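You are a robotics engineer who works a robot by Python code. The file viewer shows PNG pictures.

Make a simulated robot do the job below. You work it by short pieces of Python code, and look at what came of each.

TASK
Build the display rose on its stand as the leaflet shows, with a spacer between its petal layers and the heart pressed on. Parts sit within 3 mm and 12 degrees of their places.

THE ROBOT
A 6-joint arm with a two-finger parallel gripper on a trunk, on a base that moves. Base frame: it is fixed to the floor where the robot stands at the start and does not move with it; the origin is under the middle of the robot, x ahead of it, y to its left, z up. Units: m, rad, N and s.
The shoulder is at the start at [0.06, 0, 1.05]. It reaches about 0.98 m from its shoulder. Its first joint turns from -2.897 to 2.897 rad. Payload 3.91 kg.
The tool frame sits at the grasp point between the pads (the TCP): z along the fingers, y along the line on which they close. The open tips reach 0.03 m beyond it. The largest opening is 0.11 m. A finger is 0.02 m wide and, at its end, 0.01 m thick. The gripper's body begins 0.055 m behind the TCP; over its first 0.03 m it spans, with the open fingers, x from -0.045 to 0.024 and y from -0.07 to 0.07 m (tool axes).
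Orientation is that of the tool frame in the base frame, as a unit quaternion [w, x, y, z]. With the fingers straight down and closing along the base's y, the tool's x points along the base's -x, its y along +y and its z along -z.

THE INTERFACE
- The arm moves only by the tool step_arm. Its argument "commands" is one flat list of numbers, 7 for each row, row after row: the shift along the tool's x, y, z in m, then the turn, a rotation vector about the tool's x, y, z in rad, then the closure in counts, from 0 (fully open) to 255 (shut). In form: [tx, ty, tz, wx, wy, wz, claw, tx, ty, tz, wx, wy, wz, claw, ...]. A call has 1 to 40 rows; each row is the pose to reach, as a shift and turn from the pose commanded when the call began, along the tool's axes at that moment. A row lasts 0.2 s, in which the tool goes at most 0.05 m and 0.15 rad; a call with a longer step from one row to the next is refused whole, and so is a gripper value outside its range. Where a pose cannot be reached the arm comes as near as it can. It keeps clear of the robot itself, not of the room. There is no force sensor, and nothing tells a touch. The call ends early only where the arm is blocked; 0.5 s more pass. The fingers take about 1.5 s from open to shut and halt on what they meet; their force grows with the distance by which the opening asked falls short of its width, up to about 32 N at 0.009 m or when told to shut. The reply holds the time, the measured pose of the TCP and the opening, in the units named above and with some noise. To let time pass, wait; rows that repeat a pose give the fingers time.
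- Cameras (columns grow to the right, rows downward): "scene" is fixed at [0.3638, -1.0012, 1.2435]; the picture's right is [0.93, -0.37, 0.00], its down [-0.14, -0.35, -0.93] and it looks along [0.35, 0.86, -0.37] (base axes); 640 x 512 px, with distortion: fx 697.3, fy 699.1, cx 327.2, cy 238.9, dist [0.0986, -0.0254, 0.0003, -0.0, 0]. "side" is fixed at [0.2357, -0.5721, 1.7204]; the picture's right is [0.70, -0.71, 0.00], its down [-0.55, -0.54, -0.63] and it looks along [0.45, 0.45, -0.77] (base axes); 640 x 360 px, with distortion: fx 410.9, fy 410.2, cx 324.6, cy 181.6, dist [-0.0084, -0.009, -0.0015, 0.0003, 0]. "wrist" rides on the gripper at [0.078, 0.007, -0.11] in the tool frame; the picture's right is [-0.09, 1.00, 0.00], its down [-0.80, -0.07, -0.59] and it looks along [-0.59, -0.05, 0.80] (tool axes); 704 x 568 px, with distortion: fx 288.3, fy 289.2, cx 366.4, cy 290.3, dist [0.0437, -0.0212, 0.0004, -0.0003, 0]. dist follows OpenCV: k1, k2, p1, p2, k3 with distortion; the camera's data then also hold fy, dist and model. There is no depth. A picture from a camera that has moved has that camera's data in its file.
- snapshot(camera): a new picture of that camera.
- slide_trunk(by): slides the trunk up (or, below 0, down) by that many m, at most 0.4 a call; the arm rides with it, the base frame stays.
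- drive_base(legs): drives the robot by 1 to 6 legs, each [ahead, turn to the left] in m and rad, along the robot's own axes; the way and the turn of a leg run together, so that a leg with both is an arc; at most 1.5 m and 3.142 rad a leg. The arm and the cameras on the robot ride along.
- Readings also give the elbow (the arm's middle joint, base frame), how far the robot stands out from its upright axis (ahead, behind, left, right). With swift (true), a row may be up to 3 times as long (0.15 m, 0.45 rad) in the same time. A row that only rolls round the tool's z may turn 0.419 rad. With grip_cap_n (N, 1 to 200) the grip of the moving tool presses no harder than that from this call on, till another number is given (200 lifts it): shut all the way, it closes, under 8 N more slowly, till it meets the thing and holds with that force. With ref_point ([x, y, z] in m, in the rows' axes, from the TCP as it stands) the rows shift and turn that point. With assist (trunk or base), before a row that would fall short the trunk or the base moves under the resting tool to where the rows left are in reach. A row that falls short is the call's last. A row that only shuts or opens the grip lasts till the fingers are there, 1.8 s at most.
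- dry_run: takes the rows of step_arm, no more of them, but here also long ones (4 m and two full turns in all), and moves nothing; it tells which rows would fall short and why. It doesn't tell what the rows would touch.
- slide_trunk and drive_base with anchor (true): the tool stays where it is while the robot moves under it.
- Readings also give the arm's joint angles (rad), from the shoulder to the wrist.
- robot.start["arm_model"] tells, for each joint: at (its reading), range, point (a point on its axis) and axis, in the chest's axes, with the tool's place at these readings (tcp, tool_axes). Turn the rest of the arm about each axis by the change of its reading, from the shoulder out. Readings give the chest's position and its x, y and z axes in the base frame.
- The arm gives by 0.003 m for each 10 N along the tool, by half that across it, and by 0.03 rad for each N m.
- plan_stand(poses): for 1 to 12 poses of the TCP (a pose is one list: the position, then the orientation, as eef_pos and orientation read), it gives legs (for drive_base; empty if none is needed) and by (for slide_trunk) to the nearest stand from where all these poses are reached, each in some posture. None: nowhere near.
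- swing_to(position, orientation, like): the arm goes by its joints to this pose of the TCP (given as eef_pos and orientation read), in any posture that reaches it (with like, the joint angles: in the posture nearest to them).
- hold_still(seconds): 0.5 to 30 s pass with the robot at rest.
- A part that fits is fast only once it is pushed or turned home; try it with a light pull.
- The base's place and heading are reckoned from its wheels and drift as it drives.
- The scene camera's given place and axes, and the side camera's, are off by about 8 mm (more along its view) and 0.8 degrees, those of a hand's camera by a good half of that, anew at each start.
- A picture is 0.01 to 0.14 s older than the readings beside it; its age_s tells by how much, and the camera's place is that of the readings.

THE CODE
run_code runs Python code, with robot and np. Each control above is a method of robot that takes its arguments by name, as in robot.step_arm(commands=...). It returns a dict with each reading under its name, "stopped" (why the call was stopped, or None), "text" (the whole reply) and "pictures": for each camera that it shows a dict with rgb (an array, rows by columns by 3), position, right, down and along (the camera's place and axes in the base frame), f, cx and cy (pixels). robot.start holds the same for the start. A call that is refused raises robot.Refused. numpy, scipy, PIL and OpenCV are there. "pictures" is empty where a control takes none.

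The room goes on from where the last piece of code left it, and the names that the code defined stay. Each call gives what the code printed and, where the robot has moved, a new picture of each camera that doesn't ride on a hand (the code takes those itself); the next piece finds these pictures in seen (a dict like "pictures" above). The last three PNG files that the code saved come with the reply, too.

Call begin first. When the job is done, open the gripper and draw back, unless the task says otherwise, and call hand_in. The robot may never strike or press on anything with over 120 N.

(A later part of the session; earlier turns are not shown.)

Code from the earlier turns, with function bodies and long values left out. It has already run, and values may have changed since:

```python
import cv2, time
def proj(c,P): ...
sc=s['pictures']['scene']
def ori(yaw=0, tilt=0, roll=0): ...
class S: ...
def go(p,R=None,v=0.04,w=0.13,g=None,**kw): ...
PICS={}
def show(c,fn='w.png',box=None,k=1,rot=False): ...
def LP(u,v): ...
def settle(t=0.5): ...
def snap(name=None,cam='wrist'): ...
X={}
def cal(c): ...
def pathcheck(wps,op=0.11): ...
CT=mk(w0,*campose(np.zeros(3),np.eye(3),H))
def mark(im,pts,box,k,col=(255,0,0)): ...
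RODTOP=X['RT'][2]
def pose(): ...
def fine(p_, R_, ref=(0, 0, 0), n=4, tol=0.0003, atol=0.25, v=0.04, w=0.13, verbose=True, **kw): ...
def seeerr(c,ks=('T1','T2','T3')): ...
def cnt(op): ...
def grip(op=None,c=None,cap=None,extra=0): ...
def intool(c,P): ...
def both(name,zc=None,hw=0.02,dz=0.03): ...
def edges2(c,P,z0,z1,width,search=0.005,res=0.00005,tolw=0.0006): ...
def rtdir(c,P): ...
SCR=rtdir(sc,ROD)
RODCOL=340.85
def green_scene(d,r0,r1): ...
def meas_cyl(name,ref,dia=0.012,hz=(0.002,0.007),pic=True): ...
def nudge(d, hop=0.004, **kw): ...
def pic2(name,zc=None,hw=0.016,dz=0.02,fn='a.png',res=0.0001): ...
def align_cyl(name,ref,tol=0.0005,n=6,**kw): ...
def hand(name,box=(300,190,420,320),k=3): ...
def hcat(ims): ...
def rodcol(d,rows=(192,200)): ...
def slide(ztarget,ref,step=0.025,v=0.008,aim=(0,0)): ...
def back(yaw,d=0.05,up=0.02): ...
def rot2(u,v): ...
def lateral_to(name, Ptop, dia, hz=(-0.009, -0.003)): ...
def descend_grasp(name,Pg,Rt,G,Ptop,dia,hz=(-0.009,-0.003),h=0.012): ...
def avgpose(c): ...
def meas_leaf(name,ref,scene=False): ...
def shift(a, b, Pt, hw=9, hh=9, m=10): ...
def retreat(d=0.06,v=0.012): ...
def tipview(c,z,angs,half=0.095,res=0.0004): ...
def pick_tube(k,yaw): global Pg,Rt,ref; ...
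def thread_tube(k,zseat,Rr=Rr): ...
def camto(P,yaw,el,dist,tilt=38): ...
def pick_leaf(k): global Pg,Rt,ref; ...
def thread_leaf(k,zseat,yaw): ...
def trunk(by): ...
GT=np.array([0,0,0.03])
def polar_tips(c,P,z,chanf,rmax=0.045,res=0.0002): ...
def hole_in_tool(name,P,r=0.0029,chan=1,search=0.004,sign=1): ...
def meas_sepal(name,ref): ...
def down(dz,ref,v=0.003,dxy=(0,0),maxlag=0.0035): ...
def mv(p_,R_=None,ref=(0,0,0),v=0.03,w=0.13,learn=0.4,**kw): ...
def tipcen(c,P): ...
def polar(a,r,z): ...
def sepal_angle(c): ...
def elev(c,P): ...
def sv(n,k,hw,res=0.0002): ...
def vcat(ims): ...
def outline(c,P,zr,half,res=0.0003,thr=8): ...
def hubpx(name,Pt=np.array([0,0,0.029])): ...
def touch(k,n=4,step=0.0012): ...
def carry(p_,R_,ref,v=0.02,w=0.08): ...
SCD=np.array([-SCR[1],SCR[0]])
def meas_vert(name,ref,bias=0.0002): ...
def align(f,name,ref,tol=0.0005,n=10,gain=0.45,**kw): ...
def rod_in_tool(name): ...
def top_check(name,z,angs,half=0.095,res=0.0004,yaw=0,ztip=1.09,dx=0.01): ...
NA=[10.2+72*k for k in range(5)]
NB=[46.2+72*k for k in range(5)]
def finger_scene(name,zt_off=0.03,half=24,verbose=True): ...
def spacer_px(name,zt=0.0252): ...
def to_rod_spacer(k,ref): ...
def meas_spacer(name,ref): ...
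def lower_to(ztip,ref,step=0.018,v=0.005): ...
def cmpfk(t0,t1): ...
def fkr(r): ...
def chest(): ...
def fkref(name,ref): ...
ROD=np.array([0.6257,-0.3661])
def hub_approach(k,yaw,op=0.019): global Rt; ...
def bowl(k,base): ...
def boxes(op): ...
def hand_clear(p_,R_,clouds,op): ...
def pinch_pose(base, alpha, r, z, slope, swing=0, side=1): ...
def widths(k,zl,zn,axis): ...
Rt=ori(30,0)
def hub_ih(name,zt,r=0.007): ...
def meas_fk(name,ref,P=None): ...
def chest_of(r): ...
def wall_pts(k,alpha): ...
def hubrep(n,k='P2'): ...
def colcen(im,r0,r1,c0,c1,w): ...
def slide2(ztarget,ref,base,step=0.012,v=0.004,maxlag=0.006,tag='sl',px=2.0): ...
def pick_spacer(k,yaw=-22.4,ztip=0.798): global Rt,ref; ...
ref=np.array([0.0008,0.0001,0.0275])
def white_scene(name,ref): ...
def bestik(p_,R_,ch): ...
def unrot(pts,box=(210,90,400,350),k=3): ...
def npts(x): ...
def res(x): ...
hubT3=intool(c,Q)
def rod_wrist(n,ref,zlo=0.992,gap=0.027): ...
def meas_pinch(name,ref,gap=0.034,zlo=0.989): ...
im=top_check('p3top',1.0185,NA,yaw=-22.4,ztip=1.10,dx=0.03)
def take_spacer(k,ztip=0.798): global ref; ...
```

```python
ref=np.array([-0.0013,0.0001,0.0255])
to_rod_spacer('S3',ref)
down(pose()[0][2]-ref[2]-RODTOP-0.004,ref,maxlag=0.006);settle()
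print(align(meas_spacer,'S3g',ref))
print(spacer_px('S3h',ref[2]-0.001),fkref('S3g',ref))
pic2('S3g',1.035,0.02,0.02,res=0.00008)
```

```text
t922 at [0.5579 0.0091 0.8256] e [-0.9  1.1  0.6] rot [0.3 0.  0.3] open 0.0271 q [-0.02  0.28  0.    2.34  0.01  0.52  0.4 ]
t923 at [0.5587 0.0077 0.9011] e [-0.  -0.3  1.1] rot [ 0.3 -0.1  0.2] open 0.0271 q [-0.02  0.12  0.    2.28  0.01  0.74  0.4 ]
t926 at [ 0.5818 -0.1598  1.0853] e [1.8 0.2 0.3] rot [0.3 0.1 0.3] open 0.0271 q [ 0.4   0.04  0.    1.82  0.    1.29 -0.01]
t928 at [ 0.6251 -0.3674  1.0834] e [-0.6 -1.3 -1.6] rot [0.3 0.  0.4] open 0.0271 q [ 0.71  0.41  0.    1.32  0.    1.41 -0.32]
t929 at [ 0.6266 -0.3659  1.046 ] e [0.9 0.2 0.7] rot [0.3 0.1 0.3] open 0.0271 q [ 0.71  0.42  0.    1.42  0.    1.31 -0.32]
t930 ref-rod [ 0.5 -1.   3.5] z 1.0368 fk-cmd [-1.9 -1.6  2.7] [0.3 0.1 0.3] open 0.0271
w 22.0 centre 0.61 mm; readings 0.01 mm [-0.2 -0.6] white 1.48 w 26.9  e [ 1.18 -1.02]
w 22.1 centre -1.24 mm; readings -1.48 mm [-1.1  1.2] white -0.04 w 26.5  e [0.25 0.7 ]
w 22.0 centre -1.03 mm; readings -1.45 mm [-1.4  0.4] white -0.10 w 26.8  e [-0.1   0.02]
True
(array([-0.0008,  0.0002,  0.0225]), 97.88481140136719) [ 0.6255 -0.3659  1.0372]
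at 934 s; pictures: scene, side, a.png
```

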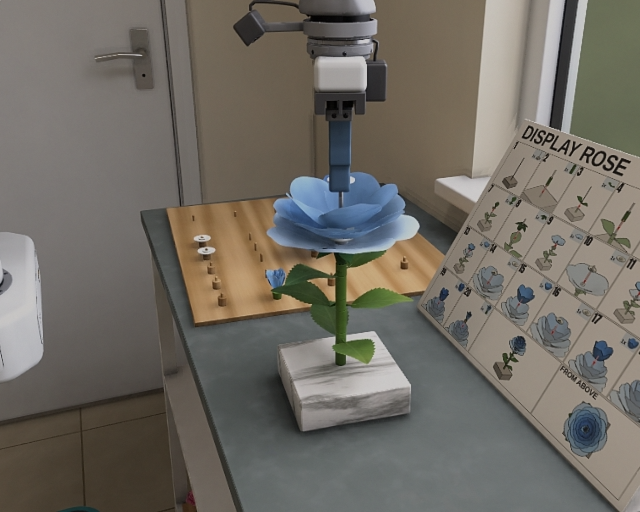

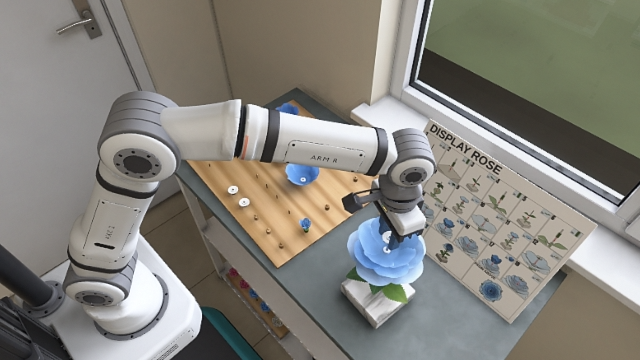

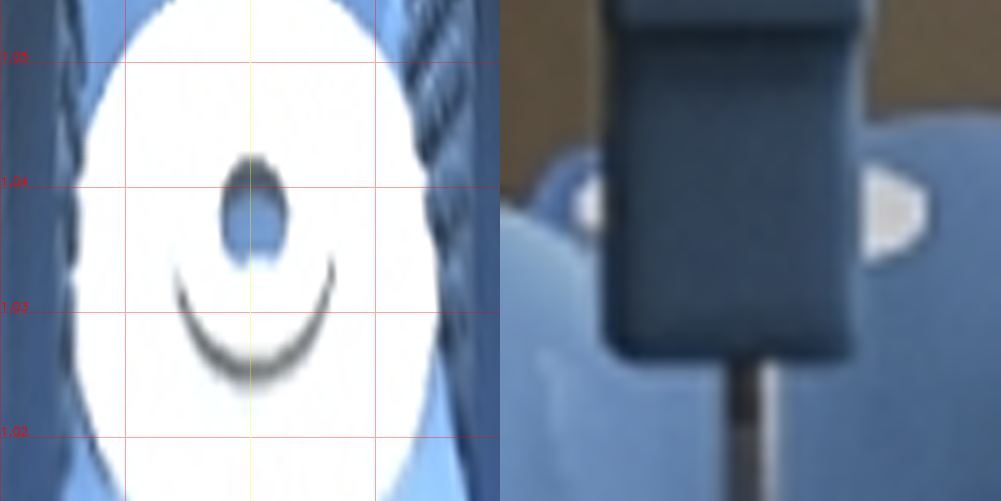

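```python
def put_spacer(k,ztip,opn=0.034):
    down(0.008,ref,v=0.002,maxlag=0.0055);snap(k+'i');s_=shift(k+'h',k+'i',np.array([0.008,0,0.025]),14,7,8);print(s_)
    if abs(s_[0]).max()>1.0:
        show(hcat([hand(k+n,(300,180,430,330),3) for n in 'hi']),'w.png');raise RuntimeError('shifted')
    lower_to(ztip,ref,step=0.012,v=0.004)
    snap(k+'j');grip(opn,extra=1);settle();snap(k+'k')
    go(S.p+[0,0,0.02],v=0.006,quiet=True);go(S.p+[0,0,0.05],v=0.02,quiet=True);settle();snap(k+'l');snap(k+'l_s','scene')
    show(hcat([hand(k+n,(300,180,430,330),2.6) for n in 'ijkl']),'w.png')
    show(PICS[k+'l_s'],'a.png',box=(260,150,425,270),k=5)
put_spacer('S3',1.002)
```

```text
t935 ref-rod [-0.6  0.  -5.3] z 1.0280 fk-cmd [-2.5 -0.7  2. ] [0.3 0.1 0.3] open 0.0271
(array([0., 0.]), 0.99)
t936 ref-rod [ -0.8   0.1 -16.4] z 1.0169 fk-cmd [-2.8 -0.6  2.8] [ 0.2 -0.   0.3] open 0.0271
t937 ref-rod [ -0.3  -0.2 -27.2] z 1.0060 fk-cmd [-2.5 -0.9  2.4] [0.2 0.  0.3] open 0.0271
grip 176 opening 0.0343
at 941 s; pictures: scene, side, w.png, a.png
```

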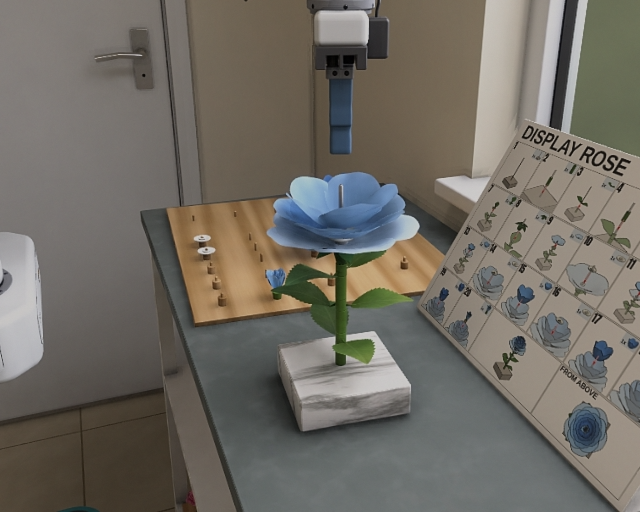

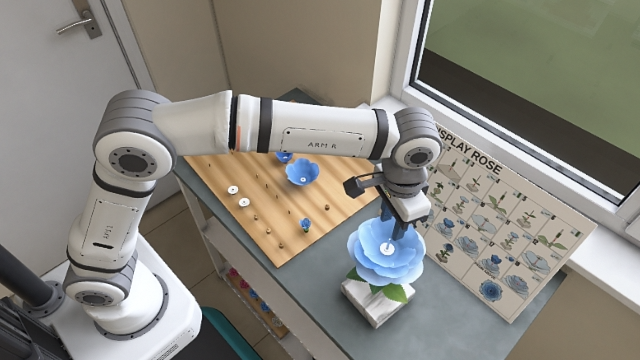

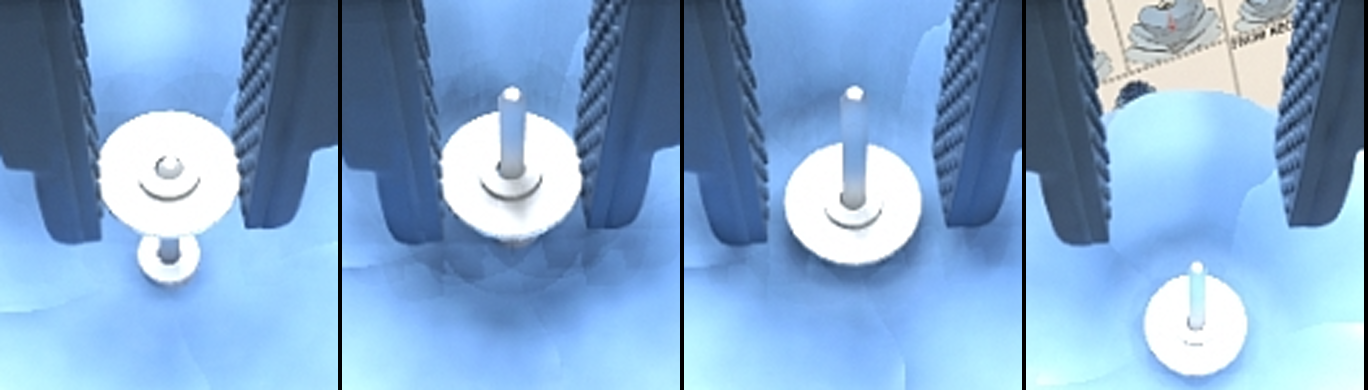

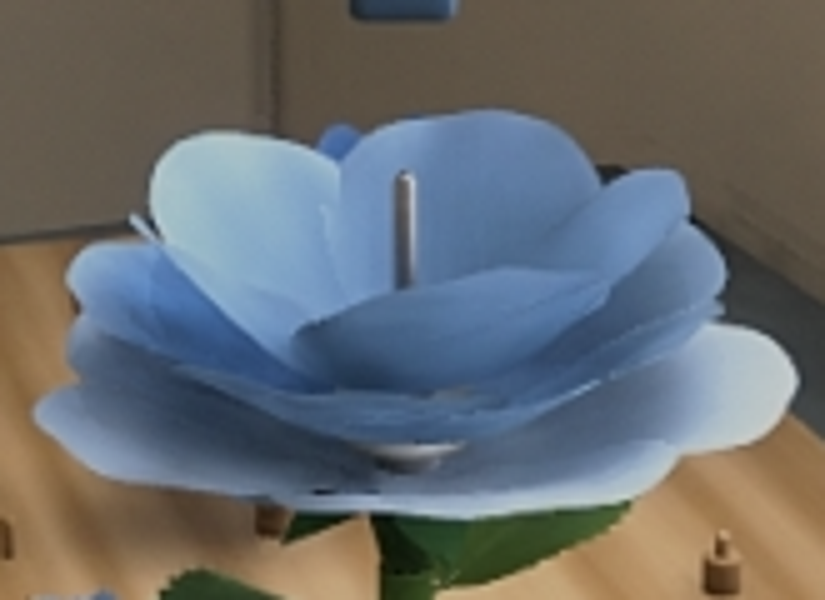

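```python
def over_bowl(k,yaw,opn,ztip,half=0.06,zr=0.835):
    global Rt
    Rt=ori(yaw,0);P=X[k]
    mv((0.64,-0.2,1.10),ori(-10,0),GT,v=0.04);mv(np.r_[P[:2],0.98],Rt,GT,v=0.04);grip(opn,cap=10)
    mv(np.r_[P[:2],0.88],Rt,GT,v=0.025);mv(np.r_[P[:2],0.855],Rt,GT,v=0.008);settle()
    for i in range(4):
        t,c=hole_in_tool(k+'a',P,r=0.007,chan=0,sign=-1)
        if abs(t[1])<0.0007 and abs(t[0])<0.001: break
        assert abs(t[:2]).max()<0.004
        nudge(c['tR'][:,:2]@t[:2]*0.6)
    return outline(c,P,zr,half)
im=over_bowl('P4',30,0.11,0.826)
show(hcat([hand('P4a',(230,120,510,400),2),im]),'w.png')
```

```text
t942 at [ 0.6405 -0.1992  1.1012] e [0.5 0.8 1.2] rot [-0.2 -0.1 -0. ] open 0.0343 q [ 0.42  0.2   0.    1.57 -0.    1.37 -0.24]
t944 at [0.7327 0.0092 0.9811] e [-1.3  1.   1.1] rot [0.3 0.  0.3] open 0.0343 q [-0.01  0.39  0.    1.63  0.    1.12 -0.52]
grip 0 opening 0.11
t948 at [0.7335 0.0084 0.8802] e [-0.5  0.1  0.2] rot [0.3 0.  0.2] open 0.11 q [-0.01  0.51  0.    1.75  0.01  0.89 -0.52]
t949 at [0.7332 0.0094 0.8545] e [-0.9  1.1 -0.5] rot [0.3 0.2 0.3] open 0.11 q [-0.01  0.55  0.    1.77  0.01  0.83 -0.52]
seen off [ 0.4 -0.3  0. ] in tool [ 0.4 -1.7 79.6] score 82
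seen off [ 0.  -0.4  0. ] in tool [ 0.4 -0.5 78.8] score 87
notch mod72 [np.float64(11.5), np.float64(19.0), np.float64(14.0), np.float64(4.0), np.float64(6.5)] r [41, 42, 46, 48, 45] lobe phase 47.7 rmax 53.1 centre off [3.7 1.5]
at 951 s; pictures: scene, side, w.png
```

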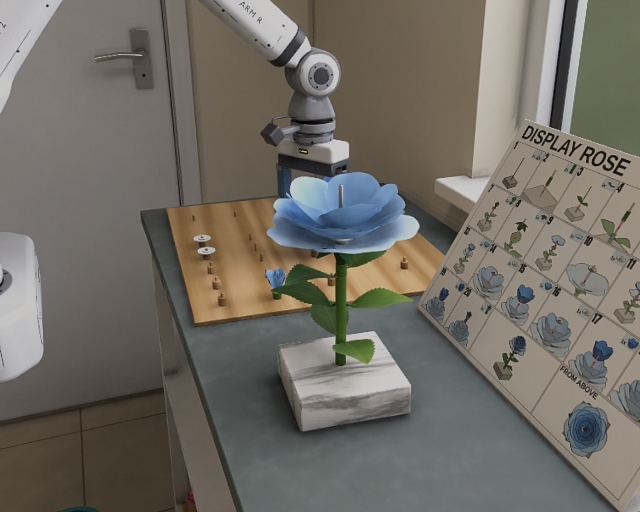

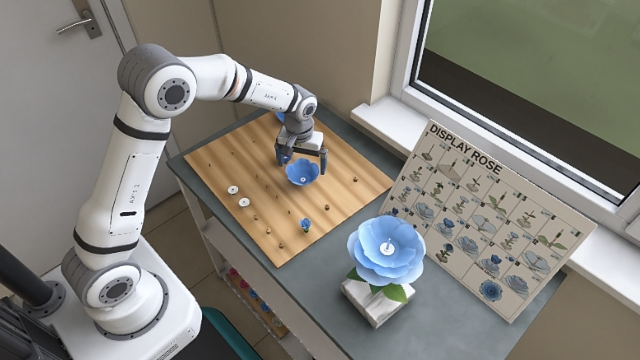

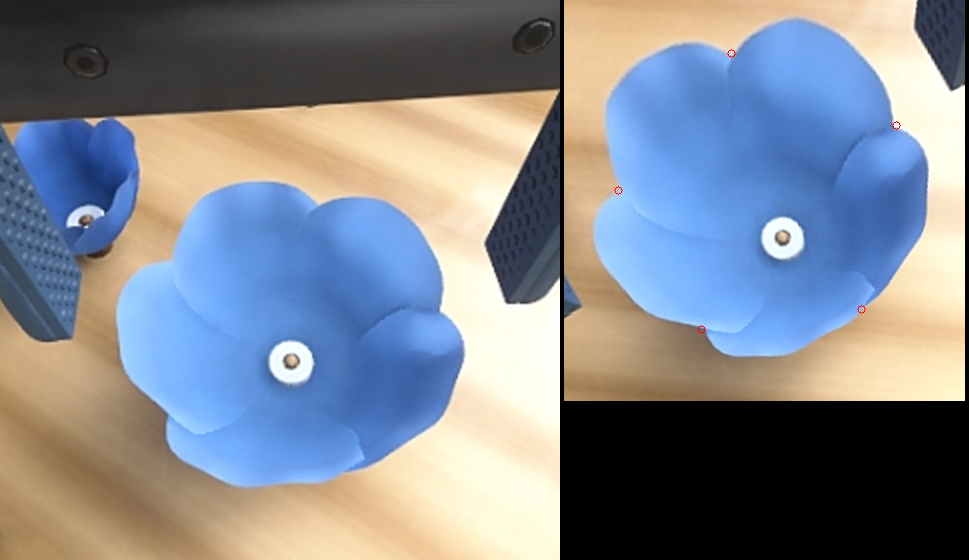

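```python
down(pose()[0][2]-0.03-0.826,GT,v=0.006,maxlag=0.007);settle()
t,c=hole_in_tool('P4b',X['P4'],r=0.007,chan=0,sign=-1)
grip(0.080,cap=10,extra=4);settle()
t2,c=hub_ih('P4c',t[2])
show(hcat([hand(n,(200,110,540,380),2) for n in('P4b','P4c')]),'w.png')
```

```text
t953 ref-rod [ 107.7  373.3 -208.2] z 0.8251 fk-cmd [-3.6  0.1  2.7] [0.3 0.  0.3] open 0.11
seen off [ 0.4 -0.9  0. ] in tool [-0.7 -0.3 50.1] score 84
grip 70 opening 0.0909
hub in hand [-0.55 -1.54 50.12] score 86 open 0.0909
at 956 s; pictures: scene, side, w.png
```

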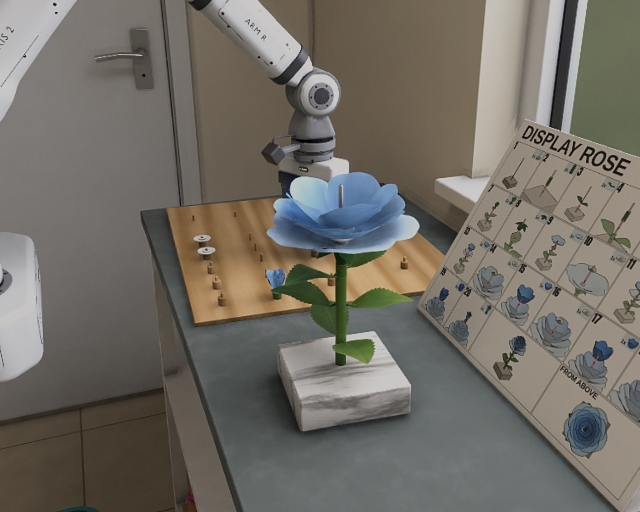

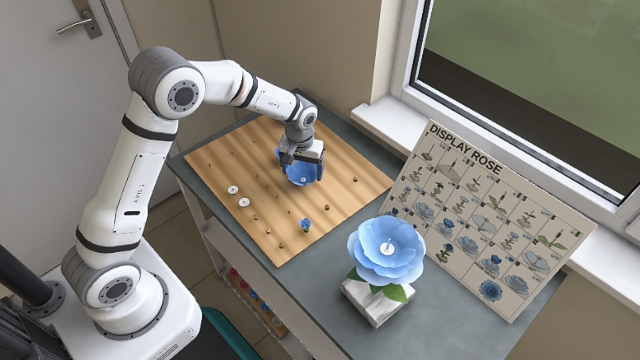

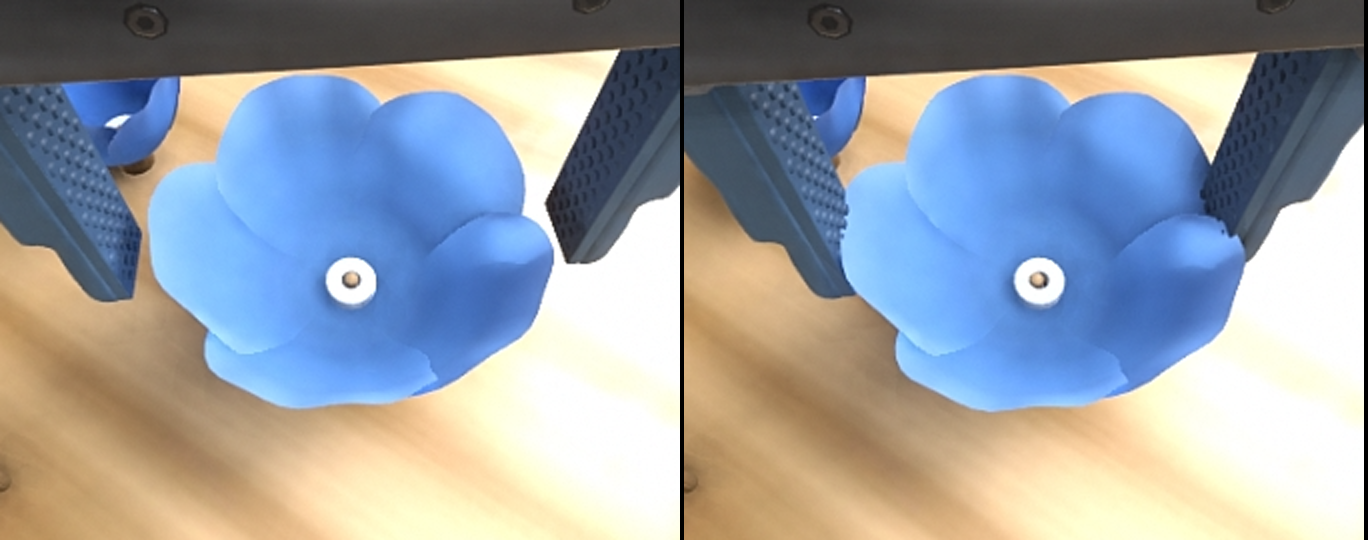

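```python
zt=t[2]
down(-0.0045,GT,v=0.002,maxlag=0.007);settle();t3,c=hub_ih('P4d',zt)
assert abs(t3-t2).max()<0.0012
down(-0.012,GT,v=0.003,maxlag=0.007);down(-0.04,GT,v=0.01,maxlag=0.007);settle();t4,c=hub_ih('P4e',zt)
show(hcat([hand(n,(200,110,540,380),2) for n in('P4d','P4e')]),'w.png')
```

```text
t957 ref-rod [ 107.9  373.6 -202.7] z 0.8305 fk-cmd [-3.3  0.4  3.7] [0.4 0.2 0.2] open 0.0909
hub in hand [-0.43 -1.64 50.12] score 88 open 0.0909
t959 ref-rod [ 109.7  373.7 -190.1] z 0.8432 fk-cmd [-1.6  0.5  4.3] [ 0.4 -0.   0.2] open 0.0909
t960 ref-rod [ 109.   373.4 -150.9] z 0.8824 fk-cmd [-2.2  0.3  3.5] [0.3 0.1 0.2] open 0.0909
hub in hand [-0.53 -1.58 50.12] score 87 open 0.0909
at 961 s; pictures: scene, side, w.png
```

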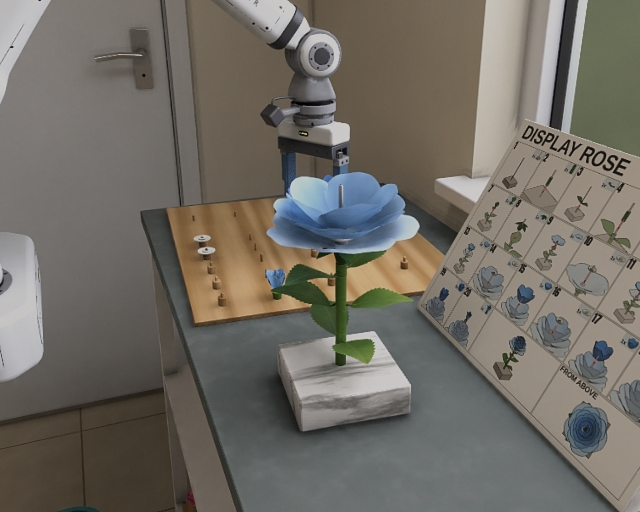

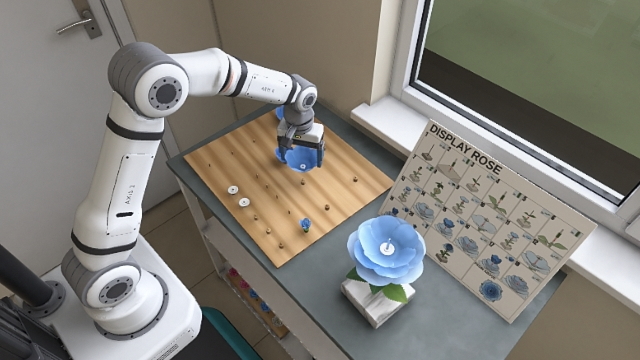

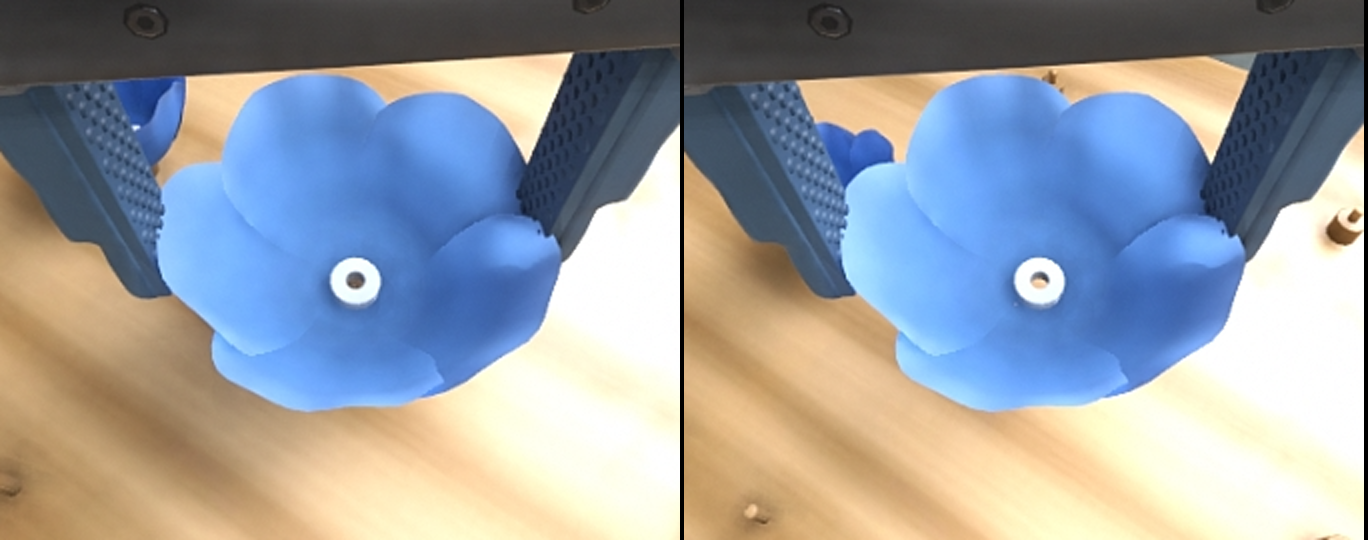

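```python
hubT4=np.array([-0.0004,-0.0016,0.0498]);Rq=ori(-7.5,0)
carry(np.r_[X['P4'][:2],1.0],Rt,hubT4,v=0.025);carry((0.68,-0.17,1.11),Rq,hubT4,v=0.025,w=0.06);carry(np.r_[ROD,1.11],Rq,hubT4,v=0.025);settle()
ims=[];ims2=[]
for z in(1.11,1.075,1.055):
    carry(np.r_[ROD,z],Rq,hubT4,v=0.012);settle();n='P4f%d'%(z*1000);hub_ih(n,0.0501);snap(n+'_s','scene');print('FK SCR %.2f'%((fkref(n,hubT4)[:2]-ROD)@SCR*1e3))
    ims.append(cv2.resize(PICS[n+'_s']['rgb'][90:200,310:372],None,fx=6,fy=6,interpolation=cv2.INTER_CUBIC))
show(hcat(ims),'a.png');show(hand(n,(200,110,540,420),2.5),'w.png')
```

```text
t963 at [0.7349 0.0076 1.0012] e [ 0.9 -0.6  1.2] rot [ 0.4 -0.   0.2] open 0.0909 q [-0.01  0.36  0.    1.56  0.01  1.22 -0.52]
t966 at [ 0.6799 -0.1717  1.1097] e [-0.1 -1.7 -0.3] rot [-0.  -0.1  0.4] open 0.0909 q [ 0.34  0.26  0.    1.41  0.    1.47 -0.21]
t968 at [ 0.6259 -0.3653  1.1092] e [ 0.2  0.8 -0.8] rot [-0.1 -0.1  0.4] open 0.0909 q [ 0.7   0.4   0.    1.21  0.    1.53 -0.58]
t969 at [ 0.6257 -0.3651  1.1088] e [-0.   1.  -1.2] rot [-0.  -0.   0.4] open 0.0909 q [ 0.7   0.4   0.    1.21  0.    1.53 -0.58]
hub in hand [-0.73 -1.42 50.1 ] score 73 open 0.0909
FK SCR -0.56
t970 at [ 0.6269 -0.3662  1.0735] e [ 1.2 -0.1 -1.5] rot [0.  0.  0.4] open 0.0909 q [ 0.7   0.41  0.    1.3   0.    1.44 -0.58]
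hub in hand [-0.63 -1.43 50.1 ] score 78 open 0.0909
FK SCR 1.06
t972 at [ 0.6251 -0.3676  1.0555] e [-0.6 -1.5  0.5] rot [-0.  -0.   0.4] open 0.0909 q [ 0.71  0.41  0.    1.35  0.    1.39 -0.58]
hub in hand [-0.87 -1.3  50.1 ] score 63 open 0.0909
FK SCR 0.07
at 972 s; pictures: scene, side, a.png, w.png
```

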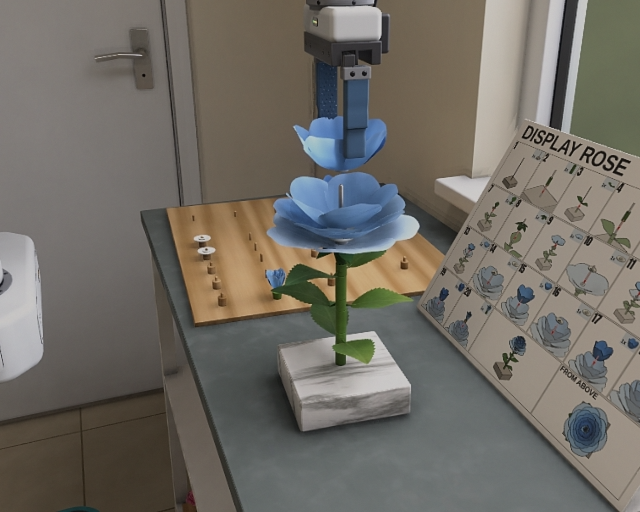

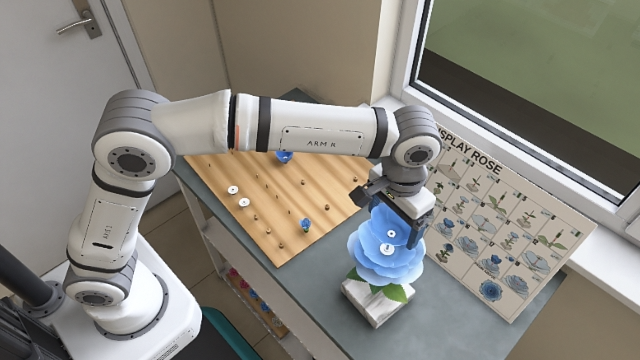

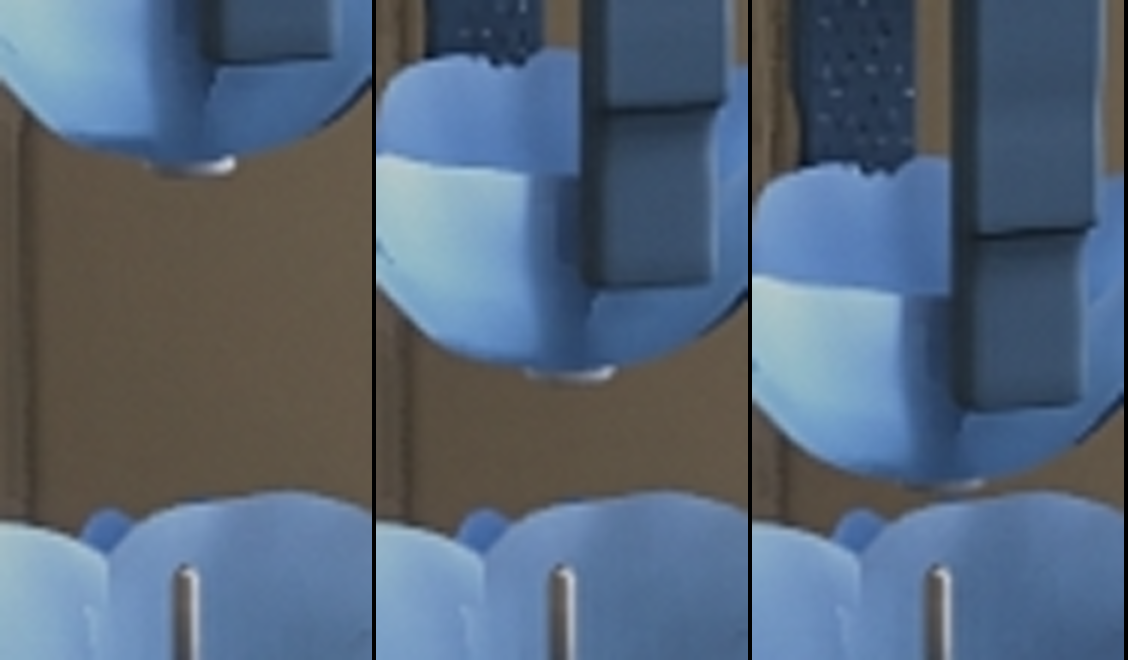

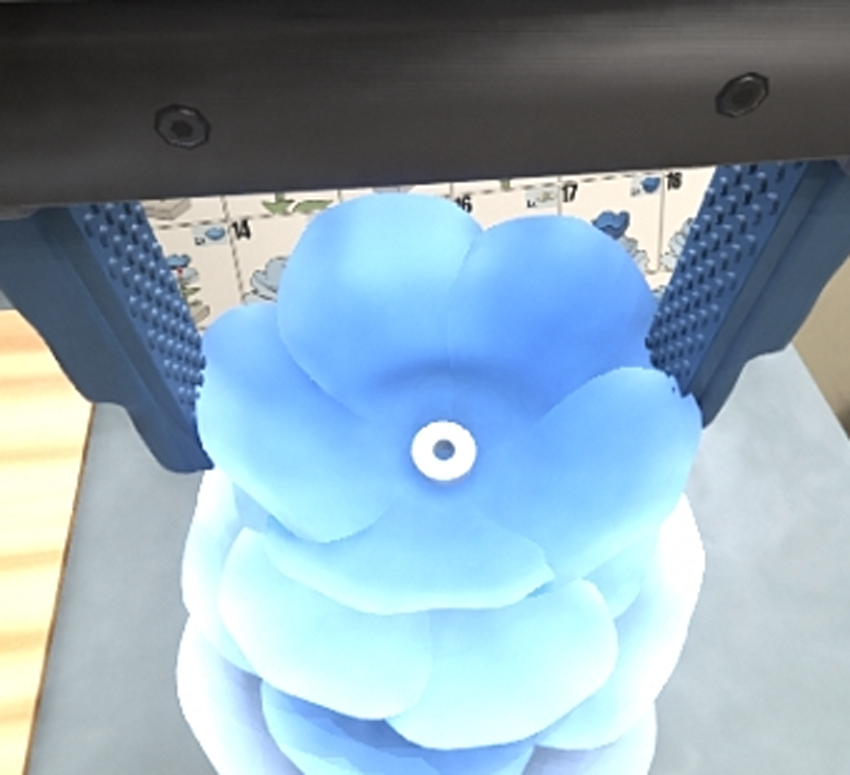

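```python
hubT4=np.array([-0.0009,-0.0015,0.0498])
def track(name,base,Pt,hw=16,hh=12):
    # column shift (m along SCR) of the tool since picture base, from the scene camera
    ca,cb=cal(base),cal(name);Pa=ca['tp']+ca['tR']@Pt;Pb=cb['tp']+cb['tR']@Pt;off=np.array([RODCOL-332.67,5.3])
    ua=proj(sc,Pa)+off;ub=proj(sc,np.r_[Pa[:2],Pb[2]])+off;ia=np.round(ua).astype(int);ib=np.round(ub).astype(int);m=6
    def prep(n,i,e): return cv2.resize(PICS[n+'_s']['rgb'][i[1]-hh-e:i[1]+hh+e+1,i[0]-hw-e:i[0]+hw+e+1].astype(np.float32),None,fx=8,fy=8,interpolation=cv2.INTER_CUBIC)
    r=cv2.matchTemplate(prep(name,ib,m),prep(base,ia,0),cv2.TM_CCOEFF_NORMED);j,i=np.unravel_index(r.argmax(),r.shape)
    du=(ib[0]+i/8-m)-ia[0]-(ub[0]-ua[0]);mm=np.linalg.norm(Pb-sc['position'])/697.
    return du*mm,r.max()
FT=np.array([0,-0.056,0.010])
for n in('P4f1110','P4f1075','P4f1055'): print(n,track(n,'P4f1075',FT),(fkref(n,hubT4)[:2]-ROD)@SCR)
def meas_bowl(name,ref,base,e0,Pt):
    snap(name);snap(name+'_s','scene');F=fkref(name,ref)[:2]-ROD;d,q_=track(name,base,Pt);s_=d+e0
    if q_<0.85: s_=F@SCR
    e=SCR*(0.7*s_+0.3*F@SCR)+SCD*(F@SCD);print('scene %.2f (%.2f) FK %.2f %.2f'%(s_*1e3,q_,F@SCR*1e3,F@SCD*1e3),'e',(e*1e3).round(2),'z %.4f'%fkref(name,ref)[2]);return e
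carry(np.r_[ROD,1.0435],Rq,hubT4,v=0.004);settle()
ok=align(meas_bowl,'P4g',hubT4,base='P4f1075',e0=0.0014,Pt=FT);print(ok)
pic2('P4g',1.04,0.02,0.025,res=0.00008)
```

```text
P4f1110 (np.float64(-0.0009112016478726918), np.float32(0.9818009)) -0.00010697210966213809
P4f1075 (np.float64(0.0), np.float32(0.99998456)) 0.0015193942677880874
P4f1055 (np.float64(-0.0005737856088178011), np.float32(0.99432397)) 0.0005246653095362186
t973 at [ 0.6276 -0.3663  1.0428] e [ 1.9 -0.2 -0.7] rot [0.  0.  0.4] open 0.0909 q [ 0.7   0.41  0.    1.37  0.    1.36 -0.58]
scene 2.38 (0.99) FK 1.93 0.28 e [ 2.18 -0.6 ] z 1.0439
scene 0.50 (0.99) FK -0.16 -0.39 e [ 0.13 -0.47] z 1.0442
True
at 975 s; pictures: scene, side, a.png
```

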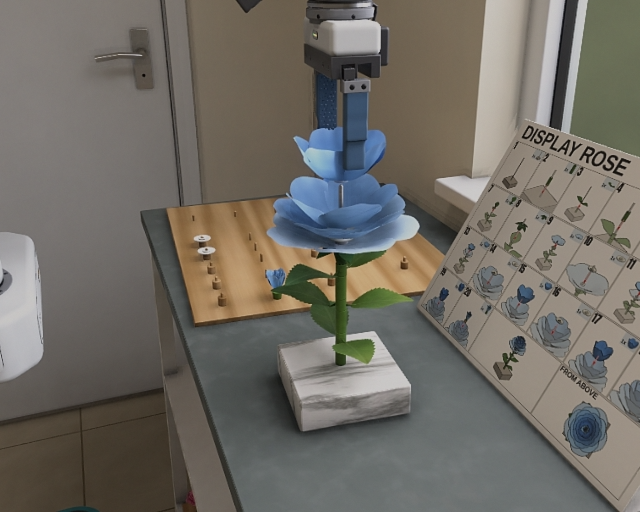

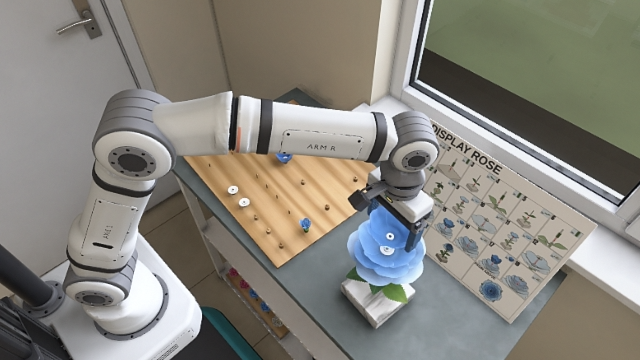

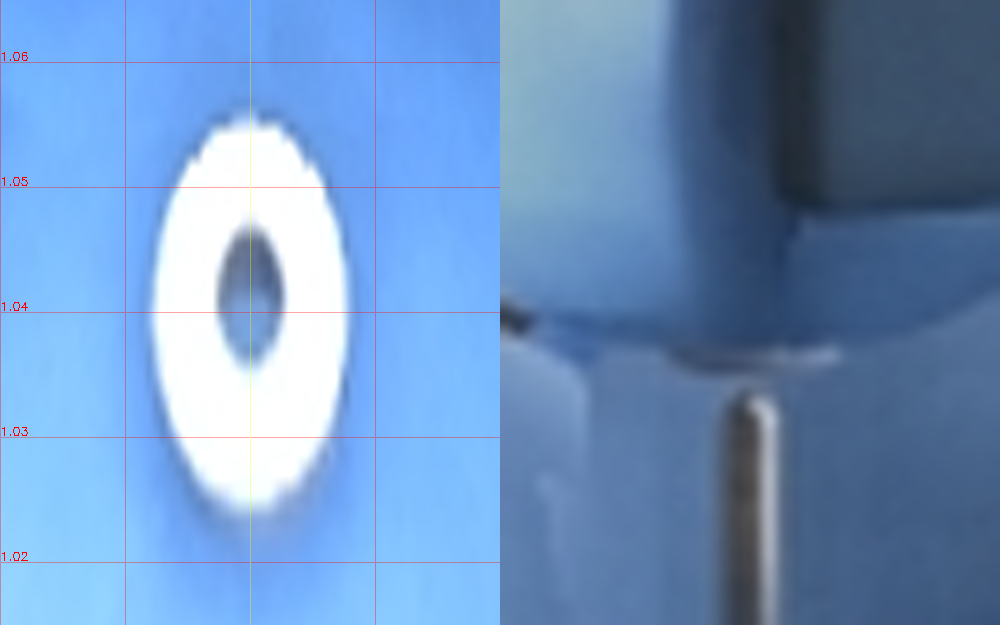

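```python
def thread_bowl(k,ref,base,steps=(0.006,0.004,0.005)):
    ims=[];ok=True
    for i,dz in enumerate(steps):
        down(dz,ref,v=0.002,maxlag=0.006);n=k+'h%d'%i;snap(n);s_=shift(base,n,ref,16,16,8);print(s_)
        u,v=np.round(proj(CT,ref)).astype(int);ims.append(hand(n,(u-25,v-25,u+25,v+25),7))
        if abs(s_[0]).max()>1.6: ok=False;break
    show(hcat(ims),'w.png');return ok
print(thread_bowl('P4',hubT4,'P4g'))
```

```text
t976 ref-rod [-0.9 -0.8  4.8] z 1.0381 fk-cmd [-1.6 -1.3  3.3] [-0.  -0.   0.4] open 0.0909
(array([0., 0.]), 0.97)
t977 ref-rod [-0.3  0.2  0.3] z 1.0336 fk-cmd [-0.9 -0.4  2.8] [0.  0.  0.4] open 0.0909
(array([0.  , 0.25]), 0.94)
t978 ref-rod [ 0.6 -0.6 -3.7] z 1.0296 fk-cmd [-0.2 -1.   3.8] [-0.1 -0.1  0.4] open 0.0909
(array([0., 0.]), 0.94)
True
at 978 s; pictures: scene, side, w.png
```

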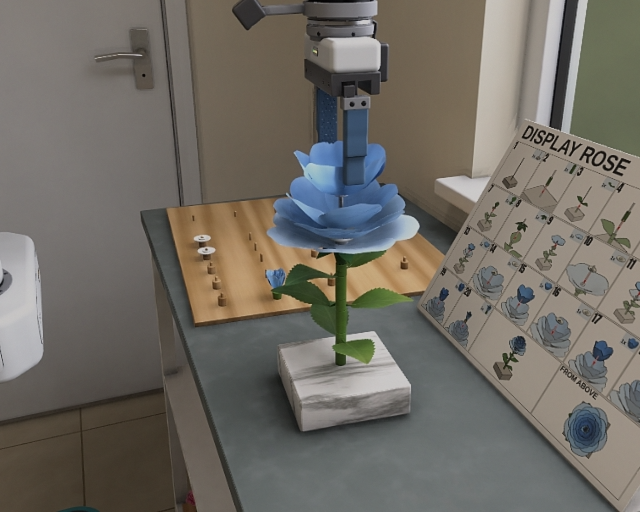

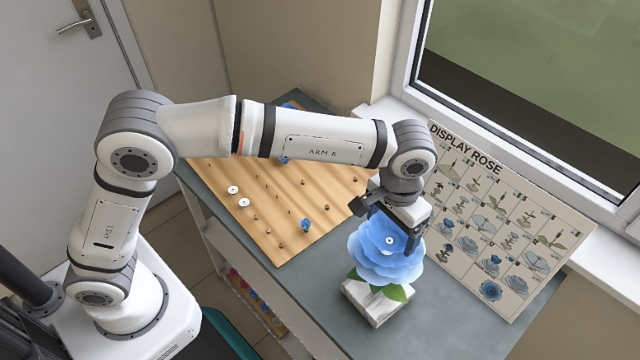

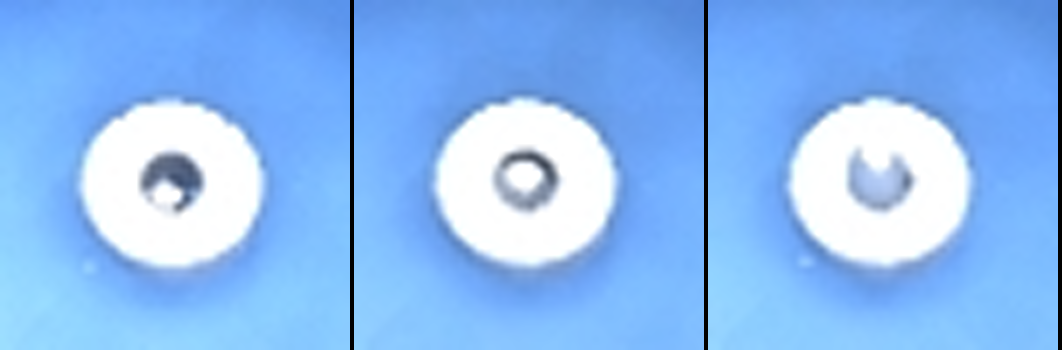

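```python
print(slide2(1.0105,hubT4,'P4h2',step=0.010,v=0.003))
snap('P4j');snap('P4j_s','scene');print(pose()[0][2]-0.03)
grip(0.098,extra=2);settle();snap('P4k');snap('P4k_s','scene')
show(hcat([hand(n,(200,110,540,420),2) for n in('P4j','P4k')]),'w.png')
show(hcat([cv2.resize(PICS[n+'_s']['rgb'][140:265,260:425],None,fx=4,fy=4,interpolation=cv2.INTER_CUBIC) for n in('P4j','P4k')]),'a.png')
```

```text
t979 ref-rod [ -0.7   0.6 -15.3] z 1.0180 fk-cmd [-1.1 -0.2  2.2] [0.  0.  0.4] open 0.0909
    (array([0. , 0.5]), 0.78)
t980 ref-rod [ -1.4  -0.4 -21.6] z 1.0117 fk-cmd [-2.2 -0.9  3.4] [-0.1 -0.1  0.4] open 0.0909
    (array([0., 1.]), 0.79)
True
1.0315176451846417
grip 28 opening 0.0978
at 981 s; pictures: scene, side, w.png, a.png
```

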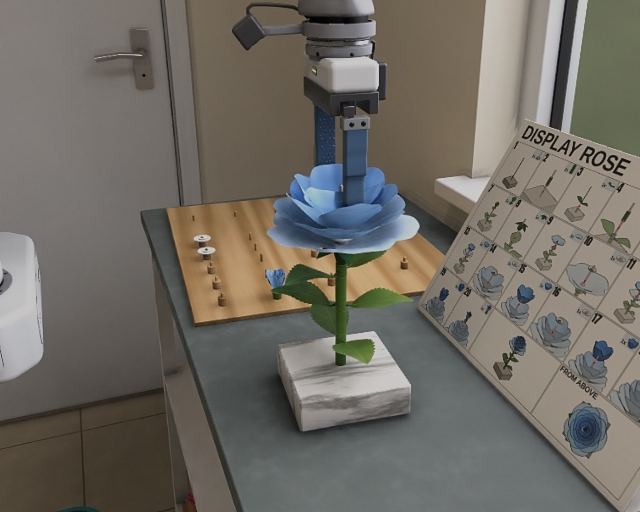

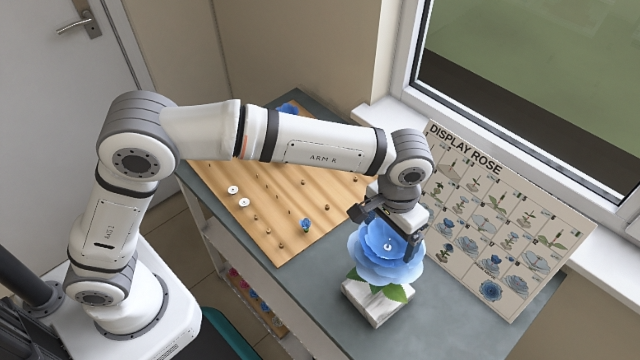

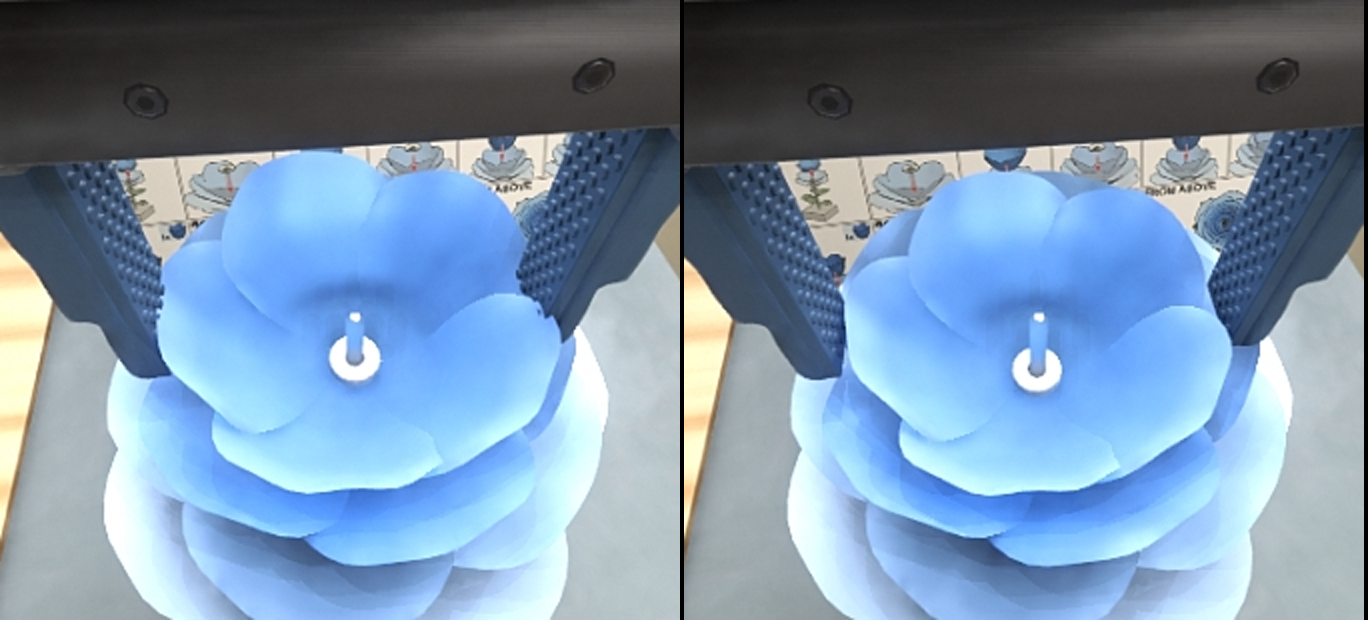

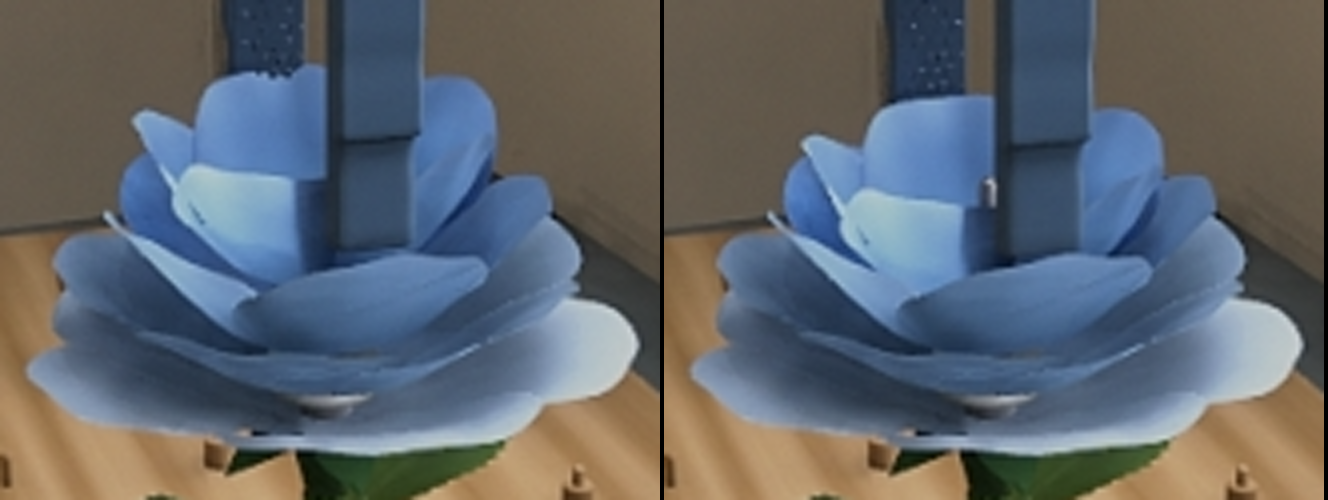

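```python
grip(0.104,extra=1);go(S.p+[0,0,0.025],v=0.006,quiet=True);go(S.p+[0,0,0.04],v=0.02,quiet=True)
im=top_check('p4top',1.031,NB,yaw=-22.4,ztip=1.11,dx=0.03,half=0.09);show(im,'w.png',k=2)
s_=snap('p4top_s','scene');show(s_,'a.png',box=(260,150,425,270),k=5)
```

```text
grip 14 opening 0.1034
t985 at [ 0.652  -0.3788  1.1094] e [-1.4 -1.2 -0.6] rot [0.1 0.3 0.2] open 0.1034 q [ 0.69  0.49  0.    1.12 -0.    1.53 -0.3 ]
at 986 s; pictures: scene, side, w.png, a.png
```

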